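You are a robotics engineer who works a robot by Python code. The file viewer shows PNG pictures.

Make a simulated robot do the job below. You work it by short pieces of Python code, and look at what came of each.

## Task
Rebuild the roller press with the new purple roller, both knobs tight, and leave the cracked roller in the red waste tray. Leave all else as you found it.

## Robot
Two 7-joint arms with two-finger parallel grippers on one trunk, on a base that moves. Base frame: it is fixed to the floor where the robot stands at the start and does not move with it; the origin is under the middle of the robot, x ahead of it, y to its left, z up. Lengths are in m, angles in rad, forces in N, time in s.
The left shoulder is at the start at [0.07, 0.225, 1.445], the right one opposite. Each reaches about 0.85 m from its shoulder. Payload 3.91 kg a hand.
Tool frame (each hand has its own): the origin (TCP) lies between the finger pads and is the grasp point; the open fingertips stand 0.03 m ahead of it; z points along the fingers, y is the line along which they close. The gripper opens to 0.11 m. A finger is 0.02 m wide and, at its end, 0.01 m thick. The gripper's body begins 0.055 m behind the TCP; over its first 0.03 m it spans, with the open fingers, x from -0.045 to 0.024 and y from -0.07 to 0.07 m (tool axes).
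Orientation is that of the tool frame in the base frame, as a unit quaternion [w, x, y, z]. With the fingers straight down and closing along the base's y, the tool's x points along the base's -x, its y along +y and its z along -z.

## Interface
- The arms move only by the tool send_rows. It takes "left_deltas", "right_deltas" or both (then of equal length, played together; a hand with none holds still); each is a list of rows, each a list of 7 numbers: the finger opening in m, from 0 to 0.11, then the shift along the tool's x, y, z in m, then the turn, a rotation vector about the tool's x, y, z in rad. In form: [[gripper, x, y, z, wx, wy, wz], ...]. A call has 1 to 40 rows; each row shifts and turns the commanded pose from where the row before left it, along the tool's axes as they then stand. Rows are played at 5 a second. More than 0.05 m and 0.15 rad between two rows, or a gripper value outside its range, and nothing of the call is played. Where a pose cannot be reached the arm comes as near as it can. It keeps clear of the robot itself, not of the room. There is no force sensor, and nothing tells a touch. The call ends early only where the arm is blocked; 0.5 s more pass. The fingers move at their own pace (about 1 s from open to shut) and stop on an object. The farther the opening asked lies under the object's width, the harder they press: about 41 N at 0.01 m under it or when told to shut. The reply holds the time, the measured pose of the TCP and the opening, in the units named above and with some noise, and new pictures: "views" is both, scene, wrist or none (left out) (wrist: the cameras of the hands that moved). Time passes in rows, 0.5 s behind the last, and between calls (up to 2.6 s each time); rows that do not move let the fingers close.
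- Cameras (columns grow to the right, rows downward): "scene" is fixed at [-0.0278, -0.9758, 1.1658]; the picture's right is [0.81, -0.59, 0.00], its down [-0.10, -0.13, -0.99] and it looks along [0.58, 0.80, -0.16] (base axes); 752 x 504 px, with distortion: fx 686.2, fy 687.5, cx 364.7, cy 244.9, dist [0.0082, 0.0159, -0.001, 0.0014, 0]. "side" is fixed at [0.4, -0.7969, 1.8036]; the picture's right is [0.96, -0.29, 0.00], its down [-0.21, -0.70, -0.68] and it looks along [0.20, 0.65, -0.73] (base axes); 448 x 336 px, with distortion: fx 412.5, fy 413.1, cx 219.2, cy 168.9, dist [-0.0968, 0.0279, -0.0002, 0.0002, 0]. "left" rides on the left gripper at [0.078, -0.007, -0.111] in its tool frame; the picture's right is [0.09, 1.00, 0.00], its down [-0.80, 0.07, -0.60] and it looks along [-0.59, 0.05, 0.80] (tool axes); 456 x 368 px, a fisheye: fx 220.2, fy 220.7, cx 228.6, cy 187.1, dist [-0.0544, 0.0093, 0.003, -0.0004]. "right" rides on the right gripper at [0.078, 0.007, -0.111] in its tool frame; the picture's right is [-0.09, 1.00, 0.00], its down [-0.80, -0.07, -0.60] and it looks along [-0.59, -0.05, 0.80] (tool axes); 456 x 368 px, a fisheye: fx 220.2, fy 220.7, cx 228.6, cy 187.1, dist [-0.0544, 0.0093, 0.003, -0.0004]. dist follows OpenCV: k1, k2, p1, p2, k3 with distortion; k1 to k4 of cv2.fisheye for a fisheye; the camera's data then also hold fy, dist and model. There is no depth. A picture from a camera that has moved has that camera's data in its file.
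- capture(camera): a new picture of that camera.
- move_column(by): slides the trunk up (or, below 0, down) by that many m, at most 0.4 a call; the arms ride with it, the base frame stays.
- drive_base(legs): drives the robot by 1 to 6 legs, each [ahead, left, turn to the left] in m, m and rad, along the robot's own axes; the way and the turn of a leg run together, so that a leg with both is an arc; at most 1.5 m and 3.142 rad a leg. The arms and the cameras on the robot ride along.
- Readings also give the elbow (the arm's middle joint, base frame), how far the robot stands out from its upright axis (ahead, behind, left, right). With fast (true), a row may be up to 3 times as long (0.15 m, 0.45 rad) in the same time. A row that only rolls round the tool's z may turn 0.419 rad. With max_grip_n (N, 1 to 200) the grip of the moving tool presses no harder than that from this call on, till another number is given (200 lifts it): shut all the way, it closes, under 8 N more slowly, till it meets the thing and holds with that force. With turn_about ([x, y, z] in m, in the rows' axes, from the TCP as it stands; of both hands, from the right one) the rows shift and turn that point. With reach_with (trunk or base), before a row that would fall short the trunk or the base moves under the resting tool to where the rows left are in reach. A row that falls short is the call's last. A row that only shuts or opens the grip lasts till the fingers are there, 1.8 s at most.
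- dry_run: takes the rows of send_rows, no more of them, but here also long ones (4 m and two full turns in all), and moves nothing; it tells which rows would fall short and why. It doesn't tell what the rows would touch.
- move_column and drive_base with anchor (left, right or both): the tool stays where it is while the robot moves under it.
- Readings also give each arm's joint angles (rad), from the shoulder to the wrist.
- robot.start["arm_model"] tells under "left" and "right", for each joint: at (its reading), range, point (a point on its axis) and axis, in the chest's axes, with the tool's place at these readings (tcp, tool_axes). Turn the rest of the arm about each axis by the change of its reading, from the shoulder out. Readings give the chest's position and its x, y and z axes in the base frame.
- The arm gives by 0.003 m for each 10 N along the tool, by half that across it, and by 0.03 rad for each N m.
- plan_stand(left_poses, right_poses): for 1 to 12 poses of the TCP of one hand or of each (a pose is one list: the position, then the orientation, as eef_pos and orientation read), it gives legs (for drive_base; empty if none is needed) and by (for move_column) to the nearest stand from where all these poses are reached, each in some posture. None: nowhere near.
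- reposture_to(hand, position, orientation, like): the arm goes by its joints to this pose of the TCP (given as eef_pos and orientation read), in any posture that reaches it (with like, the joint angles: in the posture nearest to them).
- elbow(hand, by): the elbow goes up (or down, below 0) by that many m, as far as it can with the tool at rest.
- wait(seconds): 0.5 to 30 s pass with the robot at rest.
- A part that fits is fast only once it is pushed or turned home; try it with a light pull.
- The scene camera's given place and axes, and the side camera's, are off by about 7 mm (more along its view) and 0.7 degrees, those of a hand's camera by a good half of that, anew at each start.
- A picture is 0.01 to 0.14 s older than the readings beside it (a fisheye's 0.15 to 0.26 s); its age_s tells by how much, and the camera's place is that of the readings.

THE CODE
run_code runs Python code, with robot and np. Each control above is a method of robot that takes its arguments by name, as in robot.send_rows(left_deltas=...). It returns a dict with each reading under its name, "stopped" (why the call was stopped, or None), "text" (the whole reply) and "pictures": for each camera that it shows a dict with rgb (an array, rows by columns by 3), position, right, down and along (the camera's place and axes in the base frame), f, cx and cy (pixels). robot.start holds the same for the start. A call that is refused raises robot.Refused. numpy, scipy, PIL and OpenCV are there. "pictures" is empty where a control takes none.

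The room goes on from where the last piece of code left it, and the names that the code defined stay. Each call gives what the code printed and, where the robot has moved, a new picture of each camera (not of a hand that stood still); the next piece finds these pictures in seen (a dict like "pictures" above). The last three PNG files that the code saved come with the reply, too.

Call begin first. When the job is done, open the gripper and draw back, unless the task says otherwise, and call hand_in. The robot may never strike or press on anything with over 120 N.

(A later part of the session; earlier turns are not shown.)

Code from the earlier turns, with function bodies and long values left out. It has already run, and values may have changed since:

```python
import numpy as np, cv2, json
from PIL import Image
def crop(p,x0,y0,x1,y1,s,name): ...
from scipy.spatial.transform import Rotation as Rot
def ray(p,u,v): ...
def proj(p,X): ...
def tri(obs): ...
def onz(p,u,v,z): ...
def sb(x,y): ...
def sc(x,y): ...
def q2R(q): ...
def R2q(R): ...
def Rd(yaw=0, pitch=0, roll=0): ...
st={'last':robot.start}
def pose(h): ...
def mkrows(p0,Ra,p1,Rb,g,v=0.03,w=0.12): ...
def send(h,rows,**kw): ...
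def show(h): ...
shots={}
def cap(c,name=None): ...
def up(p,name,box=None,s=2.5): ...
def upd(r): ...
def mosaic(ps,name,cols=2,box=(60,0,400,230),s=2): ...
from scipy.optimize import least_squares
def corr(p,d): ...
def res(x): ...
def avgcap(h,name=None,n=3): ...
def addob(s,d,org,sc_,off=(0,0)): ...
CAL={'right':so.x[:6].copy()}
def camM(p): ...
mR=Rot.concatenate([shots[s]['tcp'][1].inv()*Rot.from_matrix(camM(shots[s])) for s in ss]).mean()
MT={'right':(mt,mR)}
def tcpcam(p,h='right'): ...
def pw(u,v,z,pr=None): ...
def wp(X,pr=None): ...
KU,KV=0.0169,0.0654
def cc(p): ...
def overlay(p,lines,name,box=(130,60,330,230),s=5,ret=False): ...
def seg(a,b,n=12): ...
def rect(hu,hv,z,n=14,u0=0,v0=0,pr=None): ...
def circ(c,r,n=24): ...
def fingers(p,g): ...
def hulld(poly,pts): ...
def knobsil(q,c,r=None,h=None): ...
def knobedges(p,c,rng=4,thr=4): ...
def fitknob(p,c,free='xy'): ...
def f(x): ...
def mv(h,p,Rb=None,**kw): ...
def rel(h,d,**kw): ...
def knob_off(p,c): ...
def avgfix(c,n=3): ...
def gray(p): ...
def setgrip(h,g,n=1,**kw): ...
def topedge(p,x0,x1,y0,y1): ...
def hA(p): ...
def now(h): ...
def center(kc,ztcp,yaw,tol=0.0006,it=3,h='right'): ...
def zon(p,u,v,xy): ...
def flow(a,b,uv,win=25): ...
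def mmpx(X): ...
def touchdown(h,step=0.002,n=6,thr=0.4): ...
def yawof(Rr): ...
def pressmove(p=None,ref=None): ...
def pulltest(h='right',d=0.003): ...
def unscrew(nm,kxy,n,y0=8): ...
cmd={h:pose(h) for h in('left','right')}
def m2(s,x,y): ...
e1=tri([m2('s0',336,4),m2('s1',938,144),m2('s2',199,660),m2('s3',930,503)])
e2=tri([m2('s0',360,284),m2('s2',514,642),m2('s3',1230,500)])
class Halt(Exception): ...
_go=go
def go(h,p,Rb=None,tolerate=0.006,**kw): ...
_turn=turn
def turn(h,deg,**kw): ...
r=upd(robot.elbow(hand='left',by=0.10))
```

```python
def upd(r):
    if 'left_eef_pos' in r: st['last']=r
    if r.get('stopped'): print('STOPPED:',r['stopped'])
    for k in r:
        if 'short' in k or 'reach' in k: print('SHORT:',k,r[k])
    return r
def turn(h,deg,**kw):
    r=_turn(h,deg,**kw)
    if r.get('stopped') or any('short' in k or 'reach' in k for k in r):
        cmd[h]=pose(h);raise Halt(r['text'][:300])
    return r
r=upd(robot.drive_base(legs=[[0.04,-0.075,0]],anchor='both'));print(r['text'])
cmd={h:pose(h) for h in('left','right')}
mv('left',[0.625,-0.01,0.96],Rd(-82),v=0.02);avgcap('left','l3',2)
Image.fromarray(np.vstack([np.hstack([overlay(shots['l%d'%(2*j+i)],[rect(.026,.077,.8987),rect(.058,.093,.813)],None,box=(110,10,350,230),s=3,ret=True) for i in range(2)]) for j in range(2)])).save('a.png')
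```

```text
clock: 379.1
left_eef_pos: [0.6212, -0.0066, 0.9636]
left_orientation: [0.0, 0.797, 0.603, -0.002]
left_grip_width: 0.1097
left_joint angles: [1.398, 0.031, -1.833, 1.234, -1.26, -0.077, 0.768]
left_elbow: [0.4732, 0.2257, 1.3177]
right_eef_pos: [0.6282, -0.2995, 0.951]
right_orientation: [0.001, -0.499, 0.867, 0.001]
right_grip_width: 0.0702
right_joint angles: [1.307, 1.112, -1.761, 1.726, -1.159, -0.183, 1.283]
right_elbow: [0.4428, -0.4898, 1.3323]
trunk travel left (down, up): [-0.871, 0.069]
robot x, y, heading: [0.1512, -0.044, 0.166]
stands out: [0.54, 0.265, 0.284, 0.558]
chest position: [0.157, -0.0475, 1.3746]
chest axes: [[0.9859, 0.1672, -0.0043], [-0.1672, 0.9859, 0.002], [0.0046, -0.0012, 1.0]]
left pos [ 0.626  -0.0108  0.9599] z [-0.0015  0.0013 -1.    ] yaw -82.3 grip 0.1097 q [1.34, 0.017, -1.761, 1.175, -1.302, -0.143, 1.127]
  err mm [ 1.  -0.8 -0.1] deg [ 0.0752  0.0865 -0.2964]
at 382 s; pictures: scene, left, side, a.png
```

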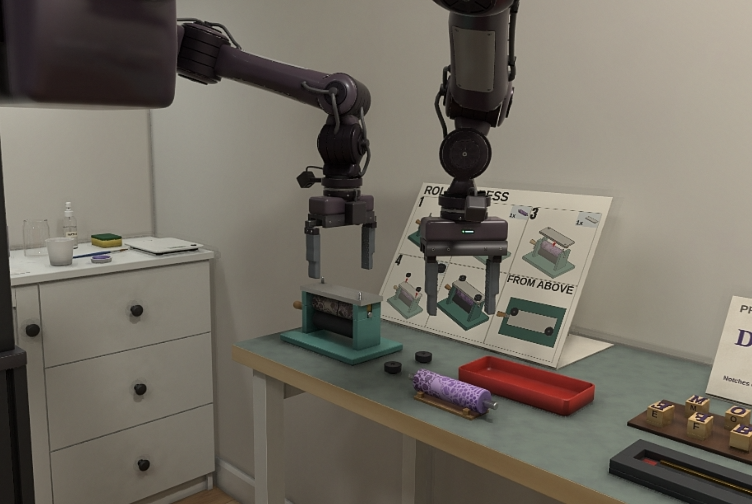

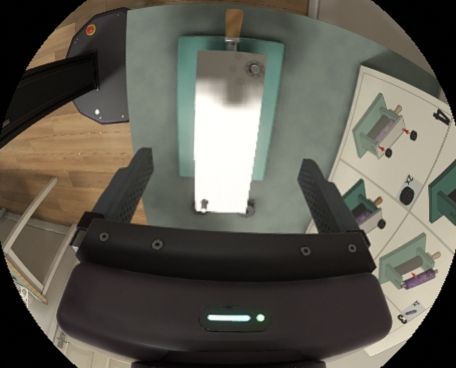

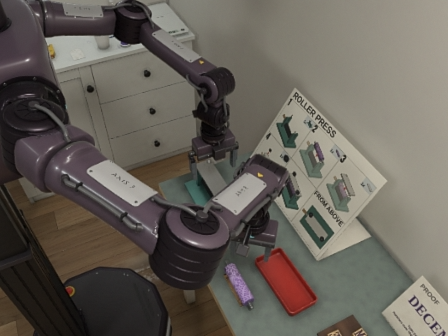

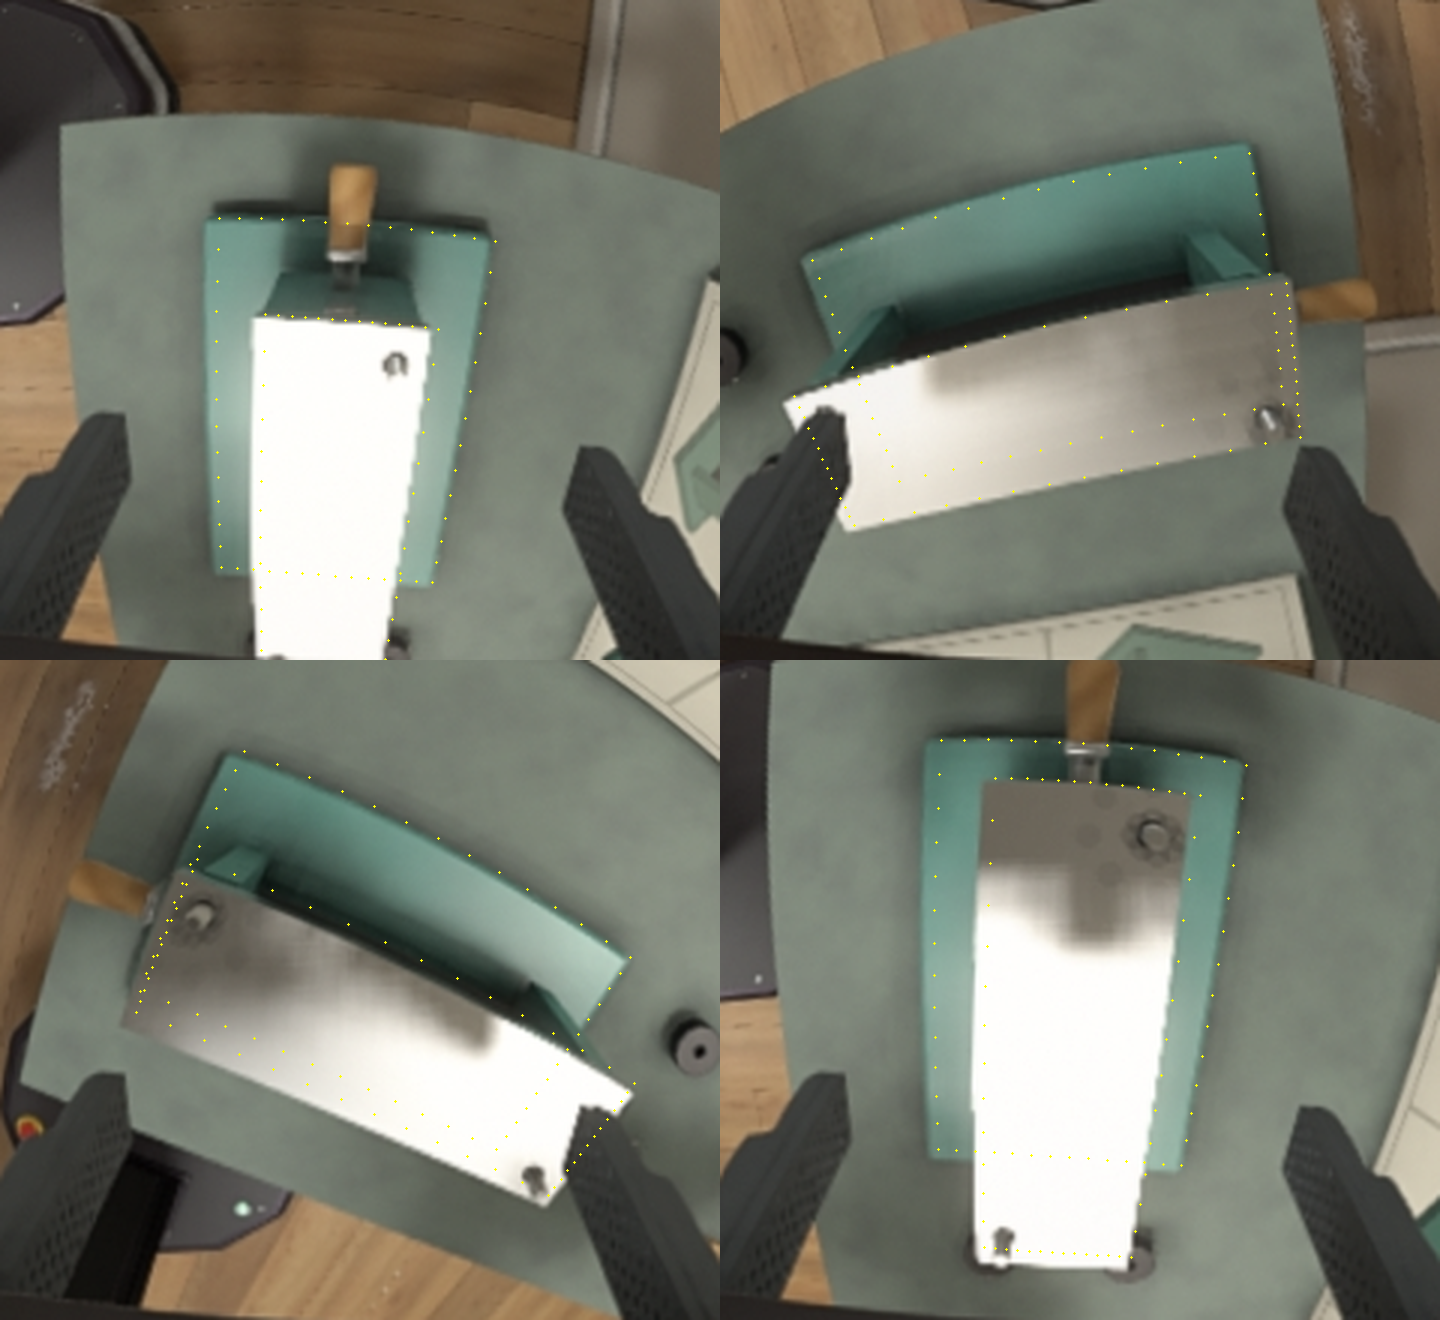

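```python
MP=dict(B1=(-.0583,-.093,.813),B2=(-.0583,.093,.813),B3=(.0583,.093,.813),B4=(.0583,-.093,.813),T1=(.0257,-.077,.8987),T2=(-.0257,.077,.8987),T3=(.0257,.077,.8987),T4=(-.0257,-.077,.8987))
lo={'l0':dict(B2=(206,220),B3=(489,238),B1=(215,573),B4=(430,586),T2=(252,319),T3=(430,329)),
'l1':dict(B1=(802,261),B2=(1249,144),T4=(783,403),T2=(1293,277),T1=(846,531)),
'l2':dict(B3=(228,752),B4=(627,961),T3=(177,868),T2=(121,1024),T1=(633,1094),T4=(545,1207)),
'l3':dict(B2=(925,742),B3=(1243,762),B1=(928,1157),B4=(1177,1170),T2=(983,782),T3=(1190,796),T4=(977,1263),T1=(1128,1270))}
def f(x):
    o=[]
    for s,d in lo.items():
        q=corr(shots[s],x)
        for k,(a,b) in d.items(): o.append(proj(q,pw(*MP[k]))[0]-(110+(a%720)/3-.5,10+(b%660)/3-.5))
    return np.concatenate(o+[x[:3]/.004*.5,x[3:]/.007*.5])
s=least_squares(f,np.zeros(6),x_scale=.001);print(s.x,np.std(s.fun));print(s.fun.round(1))
CAL['left']=s.x
mv('right',[0.64,-0.20,0.95],Rd(98,20),v=0.02)
mv('right',[0.645,-0.165,0.905],Rd(98,38),v=0.02)
pr_=avgcap('right','w0',2)
mv('left',pw(0,0,0.94),Rd(-81.85),g=0.075,v=0.01)
pl=avgcap('left','l4',2)
overlay(pl,[rect(.0257,.077,.8987),rect(.058,.093,.813)]+fingers(pl,.075),'a.png',box=(130,20,330,235),s=4)
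overlay(pr_,[rect(.0257,.077,.8987),rect(.058,.093,.813)],'b.png',box=(130,60,330,235),s=4)
```

```text
[ 0.0021 -0.0047  0.0053 -0.0055  0.      0.0084] 1.0894292743597123
[ 0.3 -0.   0.8  0.9  0.1  0.2  0.1  0.5  0.7  0.8  0.3  1.6 -0.8  1.
 -1.4  1.8 -1.   1.7 -3.2  3.2 -1.   1.9  1.5 -0.9  1.  -1.4  1.1 -1.2
  0.2 -1.2  0.3 -1.5  0.7 -1.5  0.7 -0.9 -0.2 -0.2  0.7 -0.4  0.6  0.
 -0.8 -1.3  0.5 -0.9 -0.  -1.1 -0.9 -0.8  0.3 -0.6  0.7 -0.4  0.   0.6]
right pos [ 0.6404 -0.2008  0.9508] z [-0.0494  0.3399 -0.9392] yaw 98.2 grip 0.0702 q [1.265, 1.019, -1.735, 1.658, -0.949, 0.084, 0.625]
  err mm [ 0.4 -0.8  0.8] deg [0.0831 0.0493 0.1602]
right pos [ 0.6463 -0.1659  0.9054] z [-0.0821  0.6071 -0.7904] yaw 98.0 grip 0.0702 q [1.105, 0.948, -1.742, 1.452, -0.663, 0.375, 0.522]
  err mm [ 1.3 -0.9  0.4] deg [-0.1847 -0.2979  0.0481]
left pos [ 0.6259 -0.0091  0.9396] z [-0.003   0.0026 -1.    ] yaw -82.3 grip 0.075 q [1.309, 0.002, -1.782, 1.127, -1.269, -0.15, 1.098]
  err mm [ 1.2  0.2 -0.4] deg [ 0.1501  0.1732 -0.4464]
at 388 s; pictures: scene, right, left, side, a.png, b.png
```

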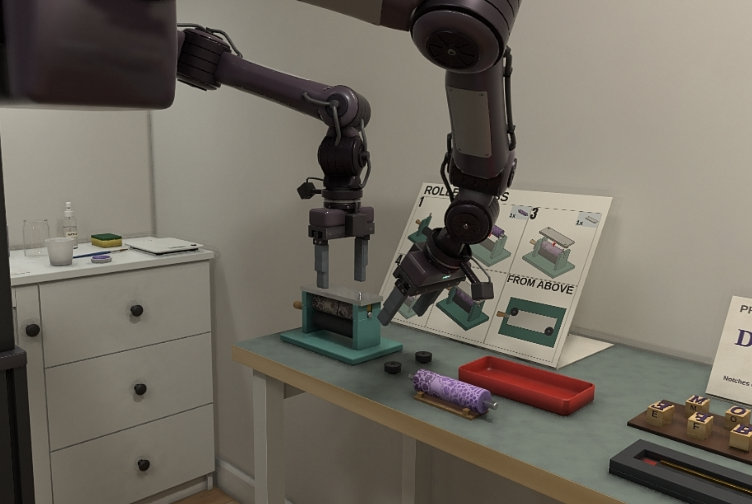

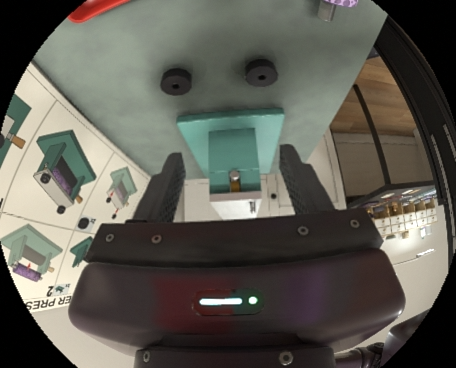

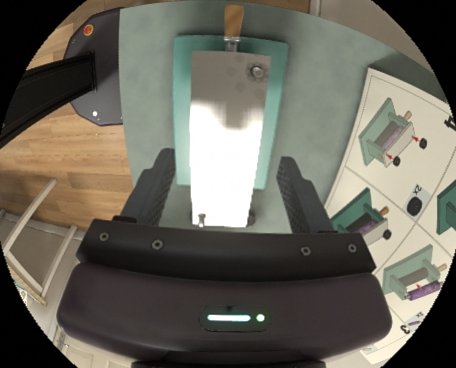

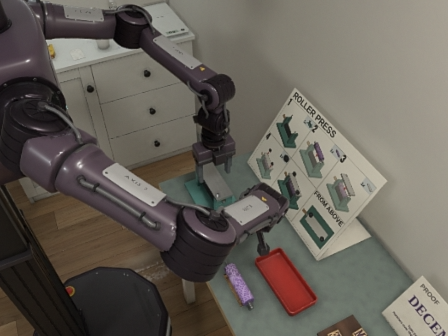

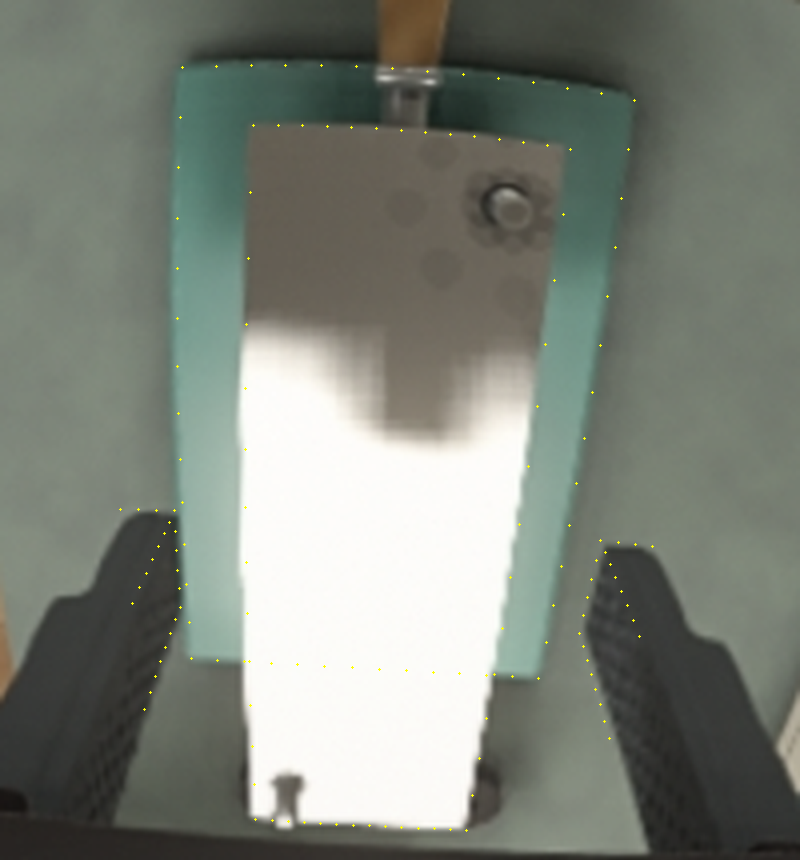

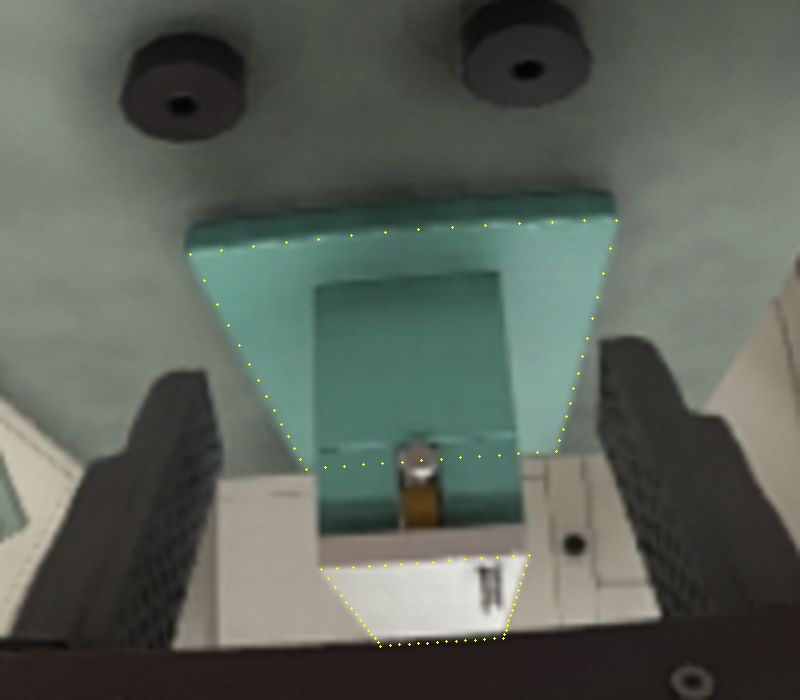

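```python
cmd['left']=(now('left')[1]+[0.0005,0,0],now('left')[2])
mv('left',pw(0,0,0.910),Rd(-81.85),v=0.008)
pl=avgcap('left','l5',2)
overlay(pl,[rect(.0257,.077,.8987)]+fingers(pl,.075),'a.png',box=(130,20,330,235),s=4)
setgrip('left',0.062);setgrip('left',0.0,max_grip_n=45);show('left');print(pressmove())
pl=avgcap('left','l6',2)
overlay(pl,[rect(.0257,.077,.8987)]+fingers(pl,.052),'b.png',box=(130,20,330,235),s=4)
print(tcpcam(pl,'left')[0],yawof(tcpcam(pl,'left')[1]))
```

```text
left pos [ 0.6227 -0.0093  0.9091] z [ 0.0028  0.0002 -1.    ] yaw -81.4 grip 0.075 q [1.255, -0.019, -1.81, 1.065, -1.211, -0.171, 1.075]
  err mm [-2.   0.  -0.9] deg [ 0.0115 -0.1617  0.4485]
left pos [ 0.6238 -0.0095  0.9101] z [-0.0015  0.0013 -1.    ] yaw -81.5 grip 0.0512 q [1.255, -0.019, -1.81, 1.061, -1.215, -0.168, 1.072]
[-0.09 -0.09 -0.22 -0.08  0.18 -0.22]
[ 0.6234 -0.0095  0.9088] -81.35188105632808
at 394 s; pictures: scene, left, side, a.png, b.png
```

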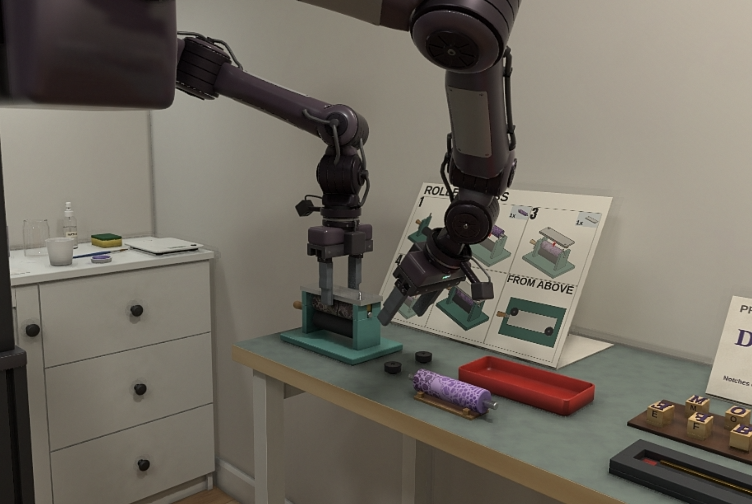

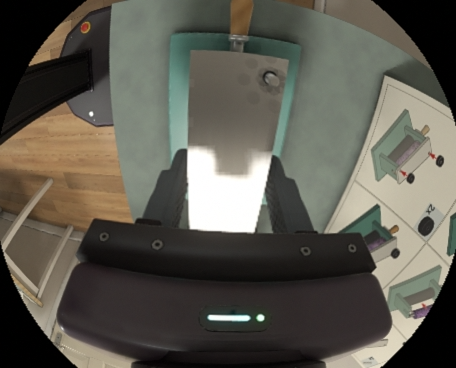

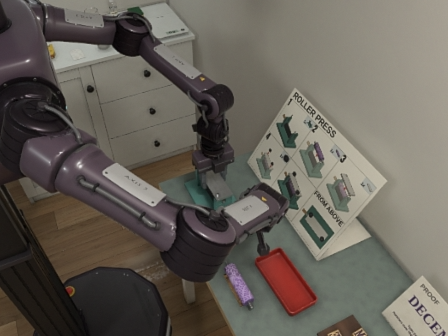

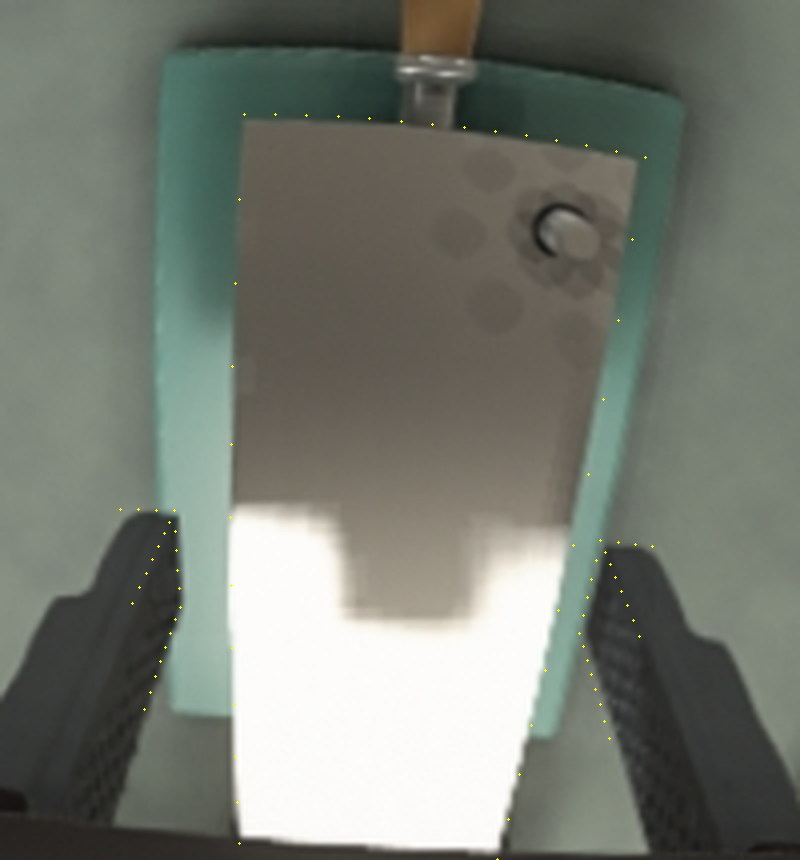

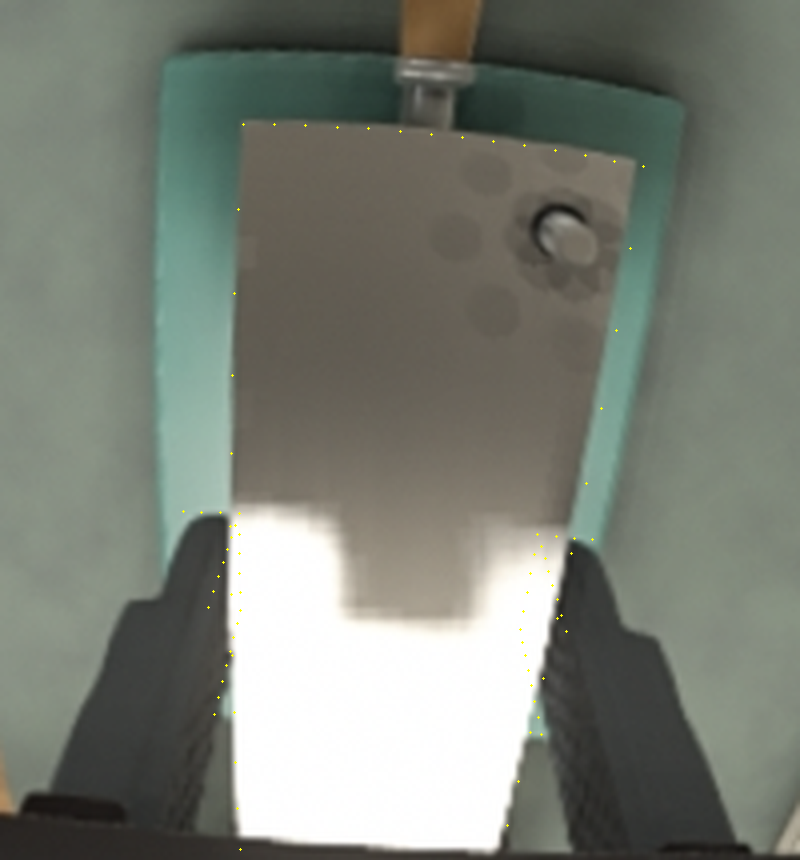

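```python
LIFT=[]
def rec():
    pl=avgcap('left',None,2);d=dict(left=pl,right=cap('right'),scene=cap('scene'),t=(tcpcam(pl,'left')[0]+pl['tcp'][0])/2,R=tcpcam(pl,'left')[1]);return d
LIFT.append(rec())
for i in range(7):
    turn('left',0,dz=0.004);d=rec();LIFT.append(d);pm=pressmove(d['scene'])
    print(i,d['t'],'%.2f'%yawof(d['R']),d['R'].apply([0,0,1]),pm)
    if abs(pm[2:4]).max()>0.8 or d['t'][2]-LIFT[-2]['t'][2]<0.001: print('halt');break
mosaic([d['left'] for d in LIFT],'a.png',cols=4,box=(165,25,305,135),s=2.6)
mosaic([d['right'] for d in LIFT],'b.png',cols=4,box=(195,150,280,230),s=4)
mosaic([LIFT[0]['scene'],LIFT[-1]['scene']],'c.png',box=(290,255,390,345),s=7)
```

```text
0 [ 0.6241 -0.0092  0.9132] -81.39 [ 0.001  -0.0001 -1.    ] [-0.12 -0.1  -0.25 -0.08  0.22 -0.25]
1 [ 0.6236 -0.0095  0.9178] -81.34 [ 0.0021  0.0002 -1.    ] [-0.1  -0.1  -0.26 -0.08  0.17 -0.24]
2 [ 0.6247 -0.0096  0.9218] -81.44 [ 0.0018  0.0001 -1.    ] [-0.09 -0.14 -0.23 -0.09  0.19 -0.23]
3 [ 0.6233 -0.0094  0.9256] -81.46 [ 0.0009 -0.0005 -1.    ] [-0.08 -0.11 -0.22 -0.09  0.19 -0.24]
4 [ 0.6242 -0.0099  0.9295] -81.44 [ 0.0005  0.001  -1.    ] [-0.07 -0.14 -0.25 -0.08  0.2  -0.24]
5 [ 0.6238 -0.0097  0.933 ] -81.37 [ 0.003   0.0005 -1.    ] [-0.08 -0.13 -0.24 -0.09  0.19 -0.23]
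6 [ 0.624  -0.0097  0.9375] -81.40 [ 0.0032  0.0011 -1.    ] [-0.07 -0.17 -0.29 -0.07  0.18 -0.23]
at 406 s; pictures: scene, left, side, a.png, b.png, c.png
```

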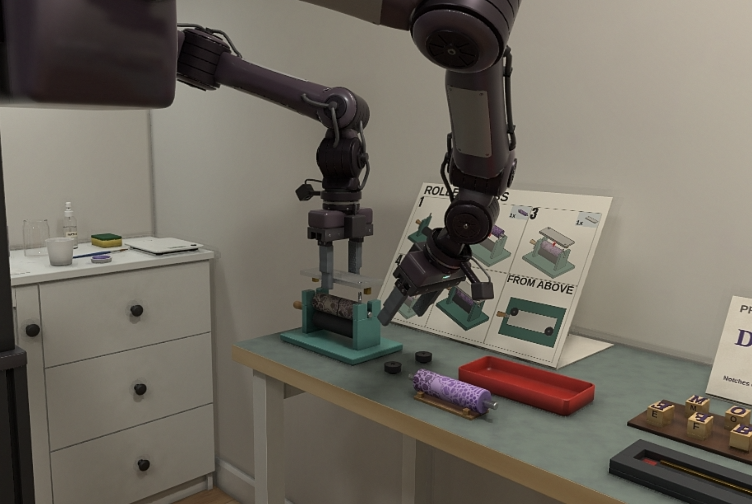

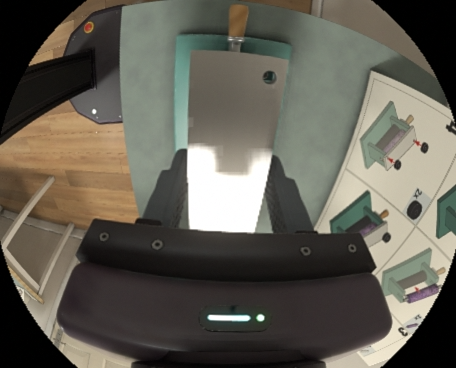

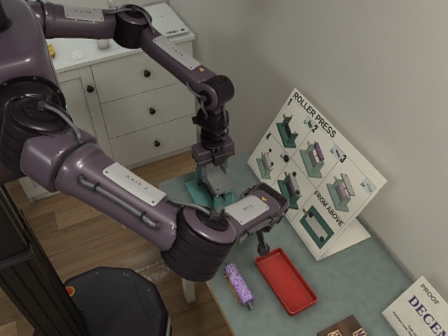

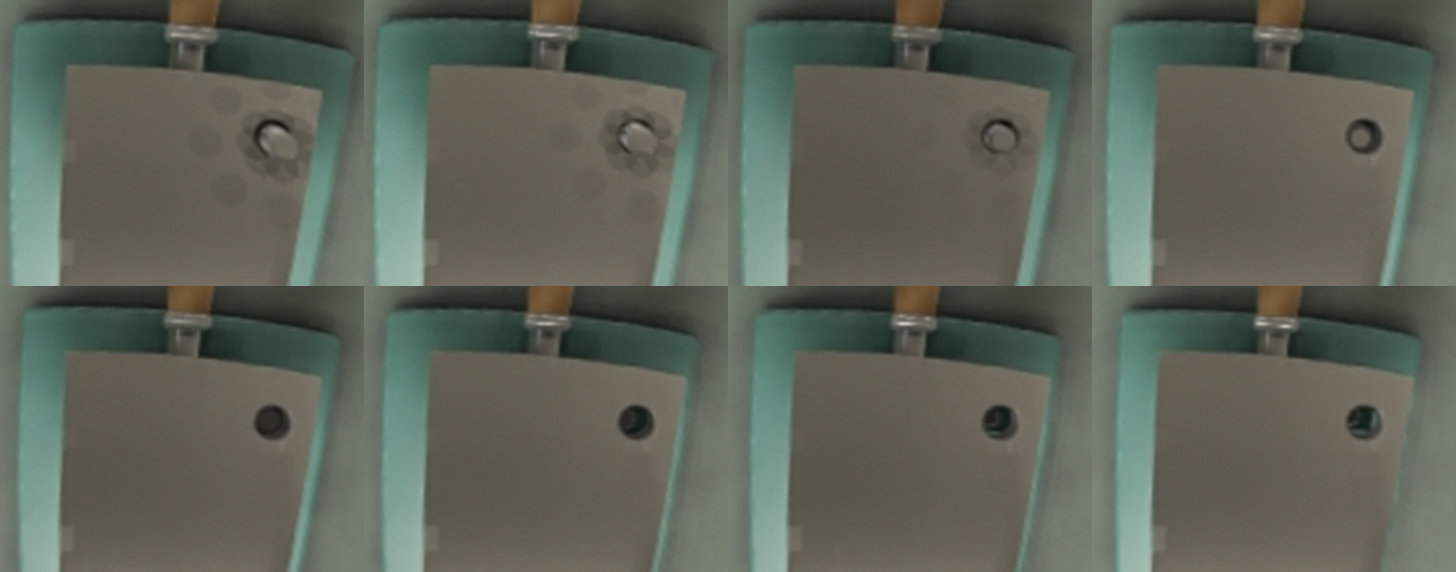

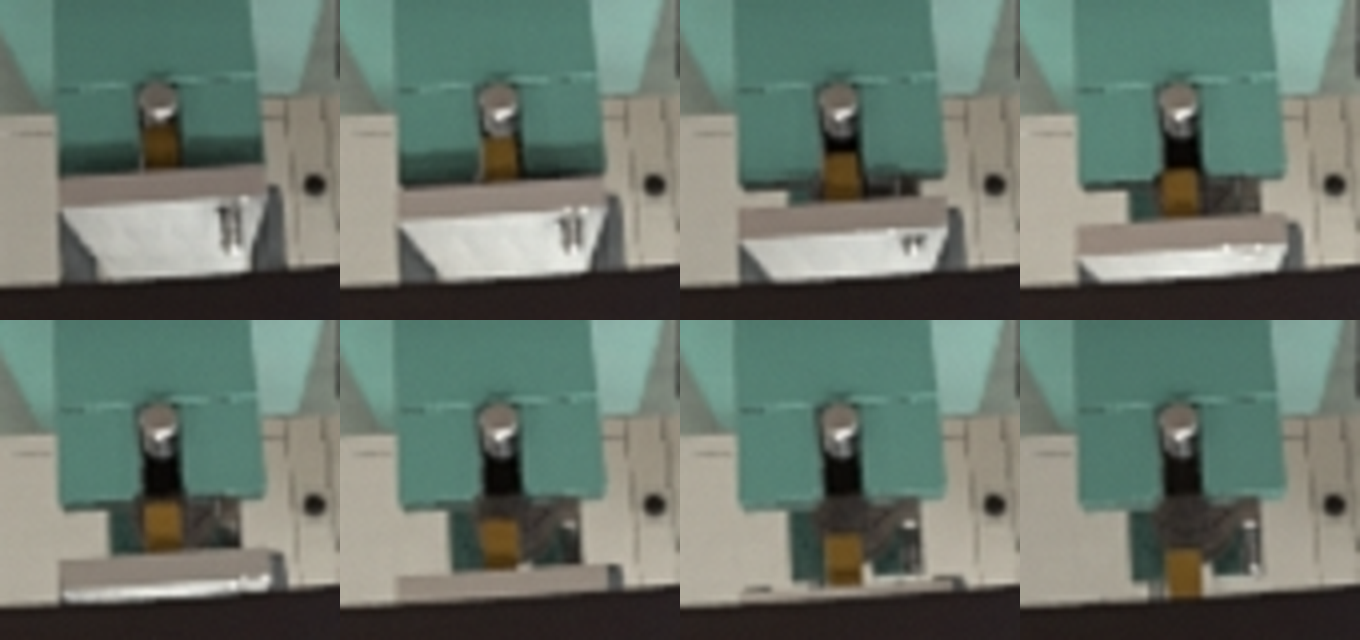

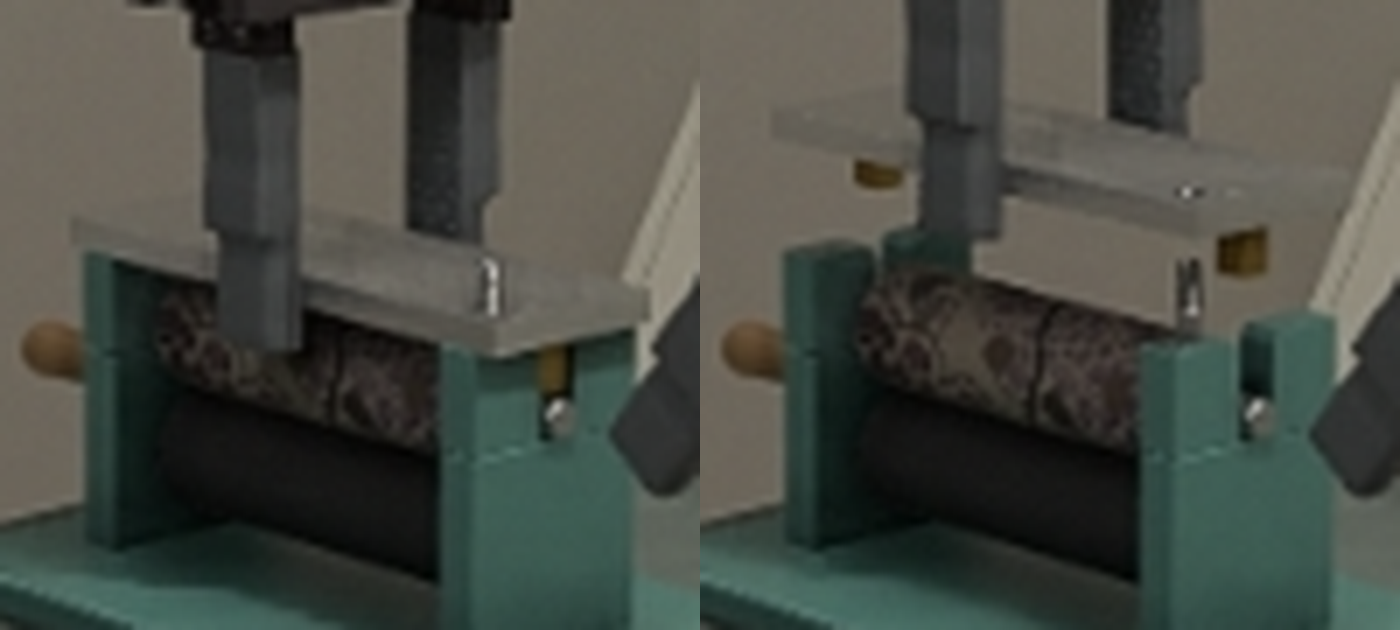

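```python
cmd['left']=(LIFT[-1]['t'],LIFT[-1]['R']);RPL=Rot.concatenate([d['R'] for d in LIFT]).mean()
rel('left',[0,0,0.03],v=0.01,quiet=True)
mv('left',pw(0,0.23,0.968),RPL,v=0.015)
mv('right',[0.64,-0.17,0.96],Rd(98,20),g=0.07,v=0.02)
mv('right',pw(0,0,0.96),Rd(98.15),v=0.02)
p=avgcap('right','o0',2)
overlay(p,[rect(.058,.093,.813),seg(pw(0,-.074,.871),pw(0,.074,.871)),pw([-KU,KU],[-KV,KV],.911)],'a.png',box=(150,10,320,230),s=5)
```

```text
left pos [0.5923 0.2185 0.9668] z [ 0.0002 -0.0028 -1.    ] yaw -81.4 grip 0.0512 q [1.384, 0.688, -1.789, 1.581, -1.23, -0.15, 0.867]
  err mm [ 0.206   0.1229 -1.2   ] deg [-0.1925  0.0762 -0.003 ]
right pos [ 0.6416 -0.1693  0.9603] z [-0.0482  0.3375 -0.9401] yaw 97.8 grip 0.0702 q [1.285, 0.958, -1.742, 1.667, -0.951, 0.065, 0.698]
  err mm [1.6 0.7 0.3] deg [-0.0801  0.0944 -0.1563]
right pos [ 0.6259 -0.0097  0.96  ] z [ 0.0013  0.0015 -1.    ] yaw 98.3 grip 0.0702 q [1.36, 0.293, -1.77, 1.417, -1.276, -0.166, 1.143]
  err mm [ 1.2 -0.4  0. ] deg [ 0.0866 -0.0751  0.1252]
at 416 s; pictures: scene, right, left, side, a.png
```

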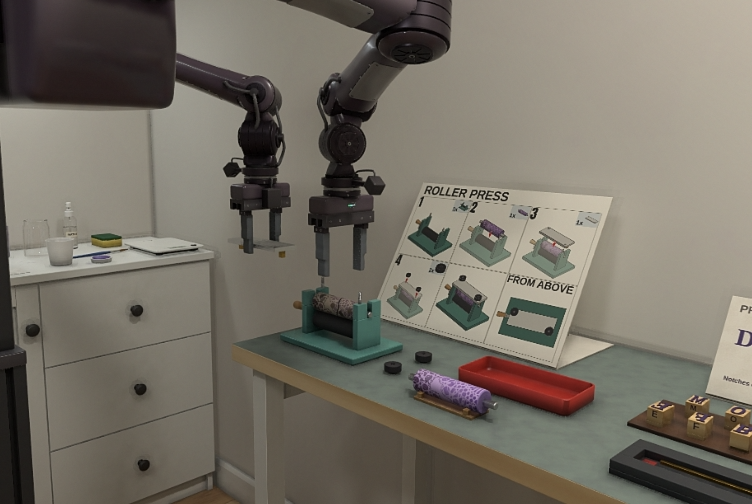

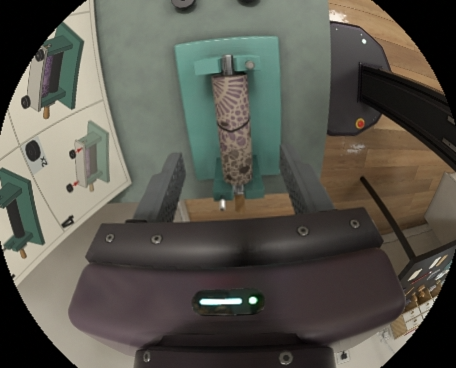

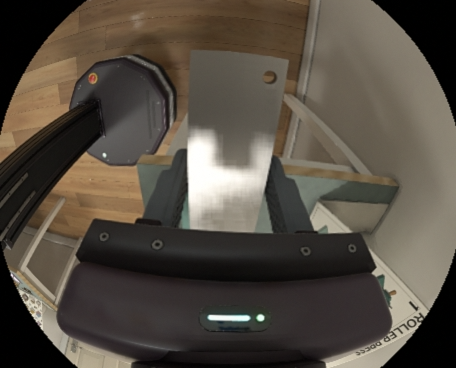

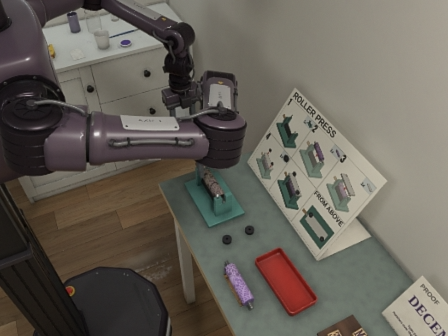

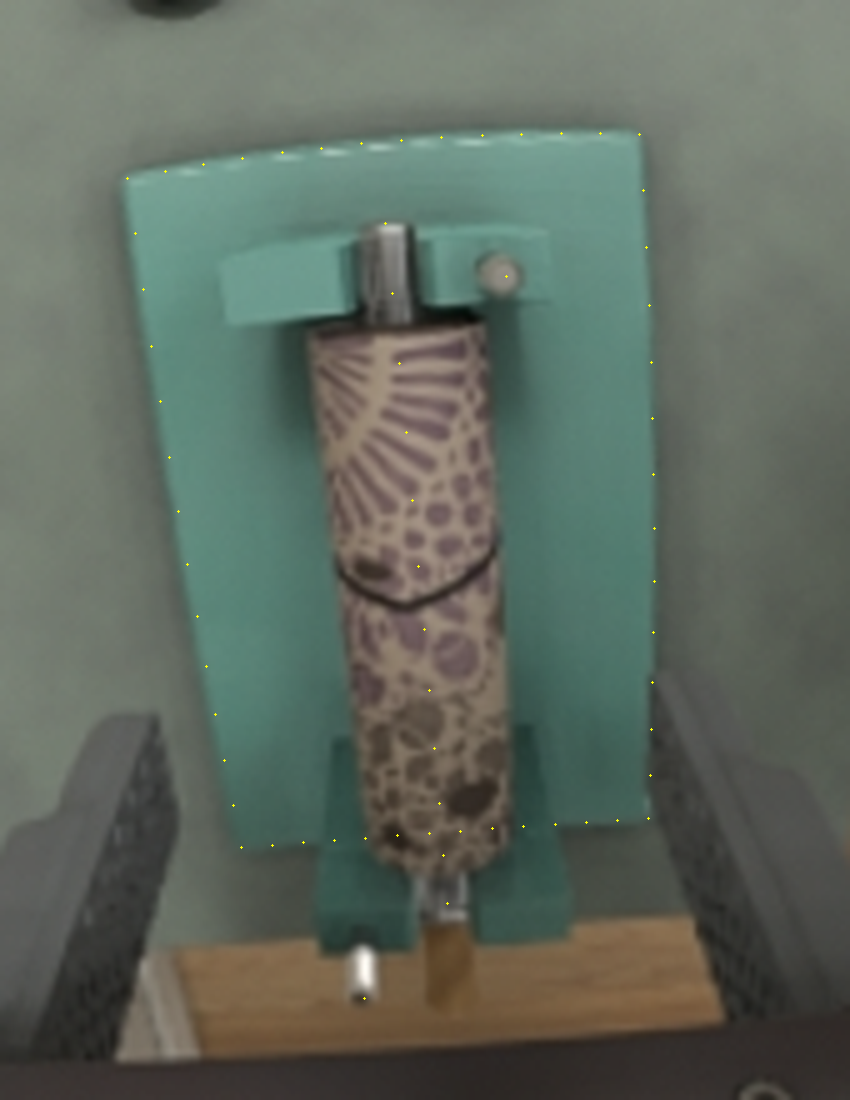

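```python
cmd['right']=now('right')[1:]
mv('right',pw(0,0,0.92),Rd(98.15),g=0.055,v=0.01)
cmd['right']=now('right')[1:]
mv('right',pw(0,0,0.891),Rd(98.15),v=0.008)
p=avgcap('right','o1',2)
setgrip('right',0.042);setgrip('right',0.0,max_grip_n=35);show('right');print(pressmove())
RL=[]
def recr():
    p=avgcap('right',None,2);return dict(right=p,scene=cap('scene'),t=(tcpcam(p)[0]+p['tcp'][0])/2,R=tcpcam(p)[1])
RL.append(recr())
for i in range(4):
    turn('right',0,dz=0.007);d=recr();RL.append(d);pm=pressmove(d['scene'])
    print(i,d['t'],'%.2f'%yawof(d['R']),d['R'].apply([0,0,1]),pm)
    if abs(pm[2:4]).max()>0.8 or d['t'][2]-RL[-2]['t'][2]<0.003: print('halt');break
mosaic([p]+[d['right'] for d in RL],'a.png',cols=3,box=(160,20,310,225),s=3)
```

```text
right pos [ 0.6239 -0.0084  0.9202] z [ 0.  0. -1.] yaw 98.0 grip 0.0554 q [1.292, 0.262, -1.805, 1.332, -1.206, -0.195, 1.1]
  err mm [-0.8  0.9  0.2] deg [-0.     -0.     -0.1231]
right pos [ 0.6225 -0.0085  0.892 ] z [ 0.003  -0.0026 -1.    ] yaw 98.2 grip 0.0554 q [1.243, 0.232, -1.833, 1.26, -1.154, -0.209, 1.052]
  err mm [-2.2  0.8  1. ] deg [-0.1501 -0.1731  0.0385]
right pos [ 0.6243 -0.0083  0.891 ] z [-0.0009 -0.0072 -1.    ] yaw 98.2 grip 0.0311 q [1.258, 0.225, -1.857, 1.258, -1.143, -0.188, 1.063]
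[-0.1  -0.16 -0.2  -0.07 -0.15  0.03]
0 [ 0.624  -0.009   0.8975] 98.33 [ 0.0007 -0.0074 -1.    ] [-0.08 -0.18 -0.2  -0.06 -0.17  0.05]
1 [ 0.6249 -0.0089  0.9045] 98.25 [-0.0015 -0.0066 -1.    ] [-0.06 -0.22 -0.21 -0.07 -0.17  0.02]
2 [ 0.6235 -0.0099  0.9128] 98.23 [-0.0014 -0.0091 -1.    ] [-0.04 -0.23 -0.16 -0.06 -0.14  0.03]
3 [ 0.625  -0.0092  0.9195] 98.23 [ 0.0012 -0.0068 -1.    ] [-0.04 -0.25 -0.17 -0.05 -0.16  0.05]
at 429 s; pictures: scene, right, side, a.png
```

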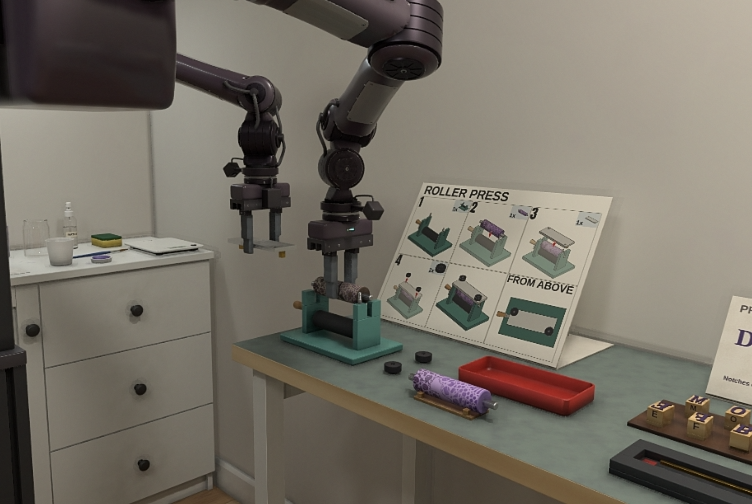

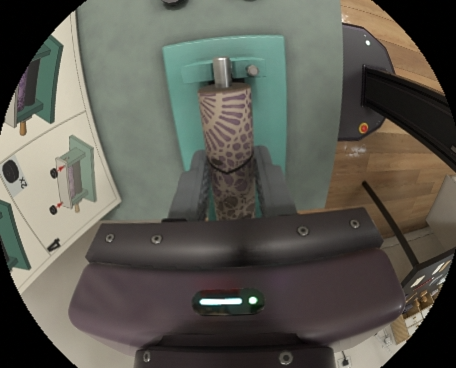

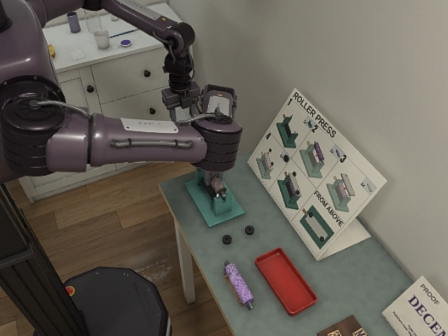

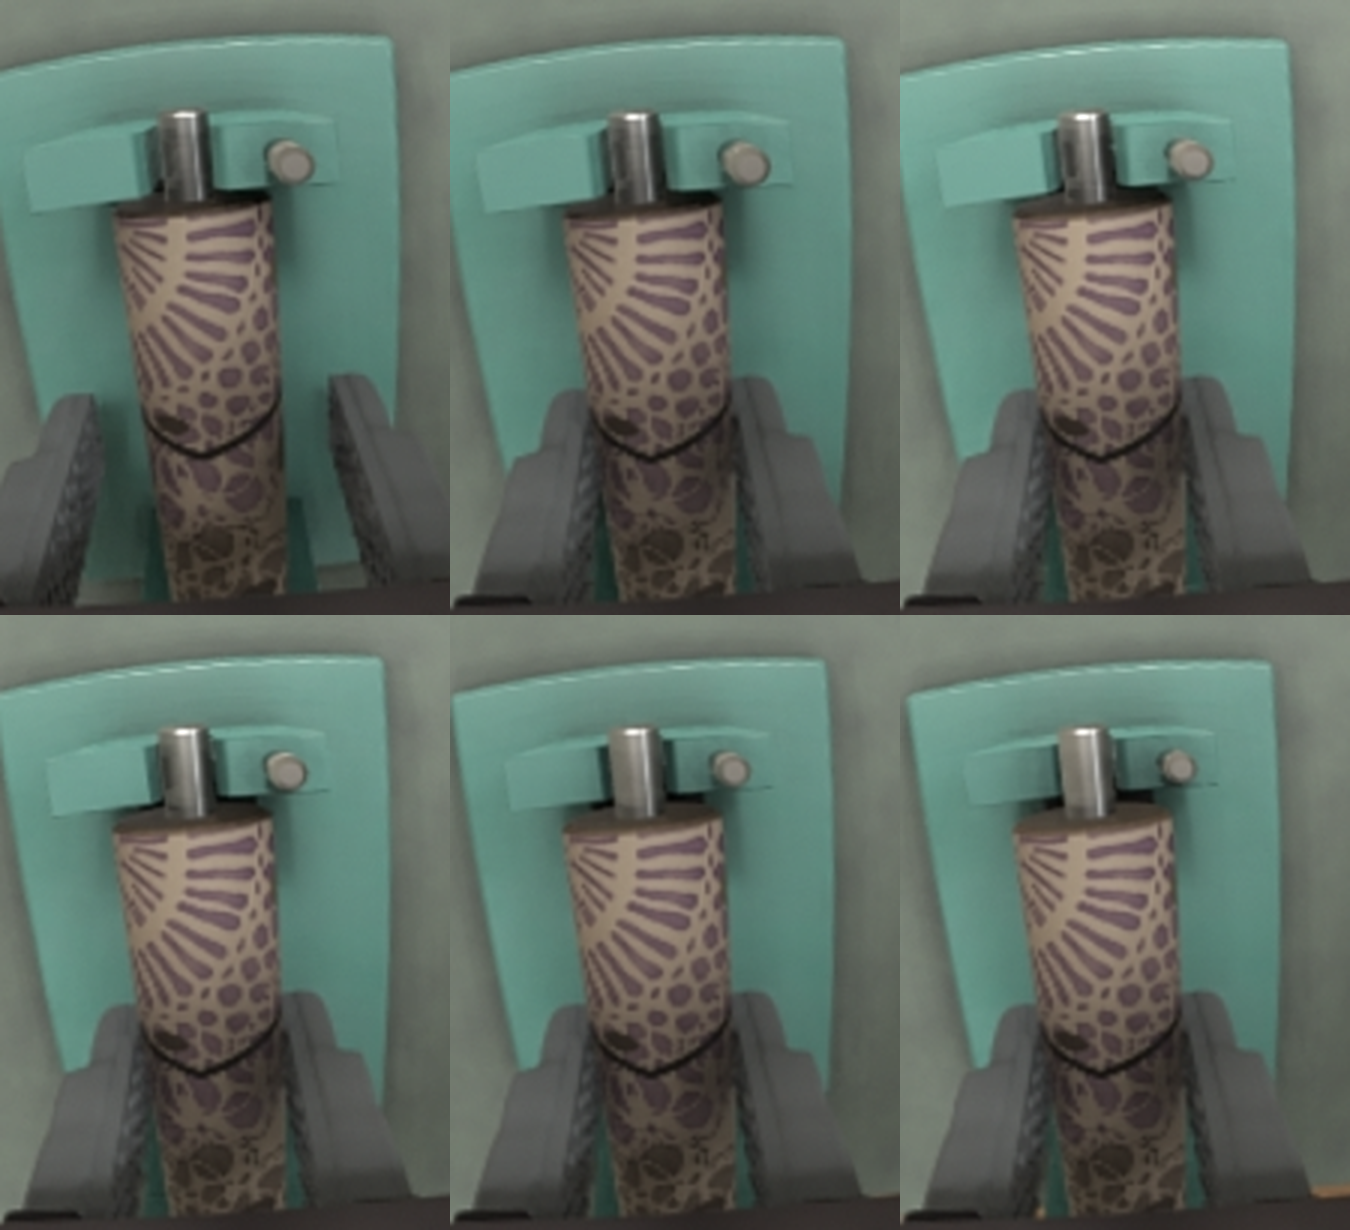

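```python
cmd['right']=(RL[-1]['t'],RL[-1]['R']);RRL=Rot.concatenate([d['R'] for d in RL]).mean()
rel('right',[0,0,0.05],v=0.012,quiet=True)
mv('right',[0.7207,-0.338,0.95],Rd(100.1),v=0.02)
mv('right',[0.7207,-0.338,0.875],Rd(100.1),v=0.015)
p=avgcap('right','tr0',2);t,Rr=tcpcam(p)
TR=dict(c=np.array([0.7207,-0.338]),yaw=10.1)
overlay(p,[rect(.042,.089,.821,pr=TR),rect(.016,.074,.819,pr=TR)],'a.png',box=(130,0,330,230),s=4);print(t)
```

```text
right pos [ 0.7197 -0.3376  0.9489] z [-0.0015  0.0013 -1.    ] yaw 99.7 grip 0.0311 q [1.431, 0.937, -1.902, 1.306, -1.117, 0.033, 0.387]
  err mm [-1.   0.4 -1.1] deg [ 0.0735  0.0878 -0.371 ]
right pos [ 0.7191 -0.3377  0.8745] z [-0.0018  0.0041 -1.    ] yaw 99.7 grip 0.0311 q [1.267, 0.826, -1.915, 1.119, -0.965, 0.049, 0.344]
  err mm [-1.6  0.3 -0.5] deg [ 0.2349  0.102  -0.371 ]
[ 0.7201 -0.3379  0.873 ]
at 438 s; pictures: scene, right, side, a.png
```

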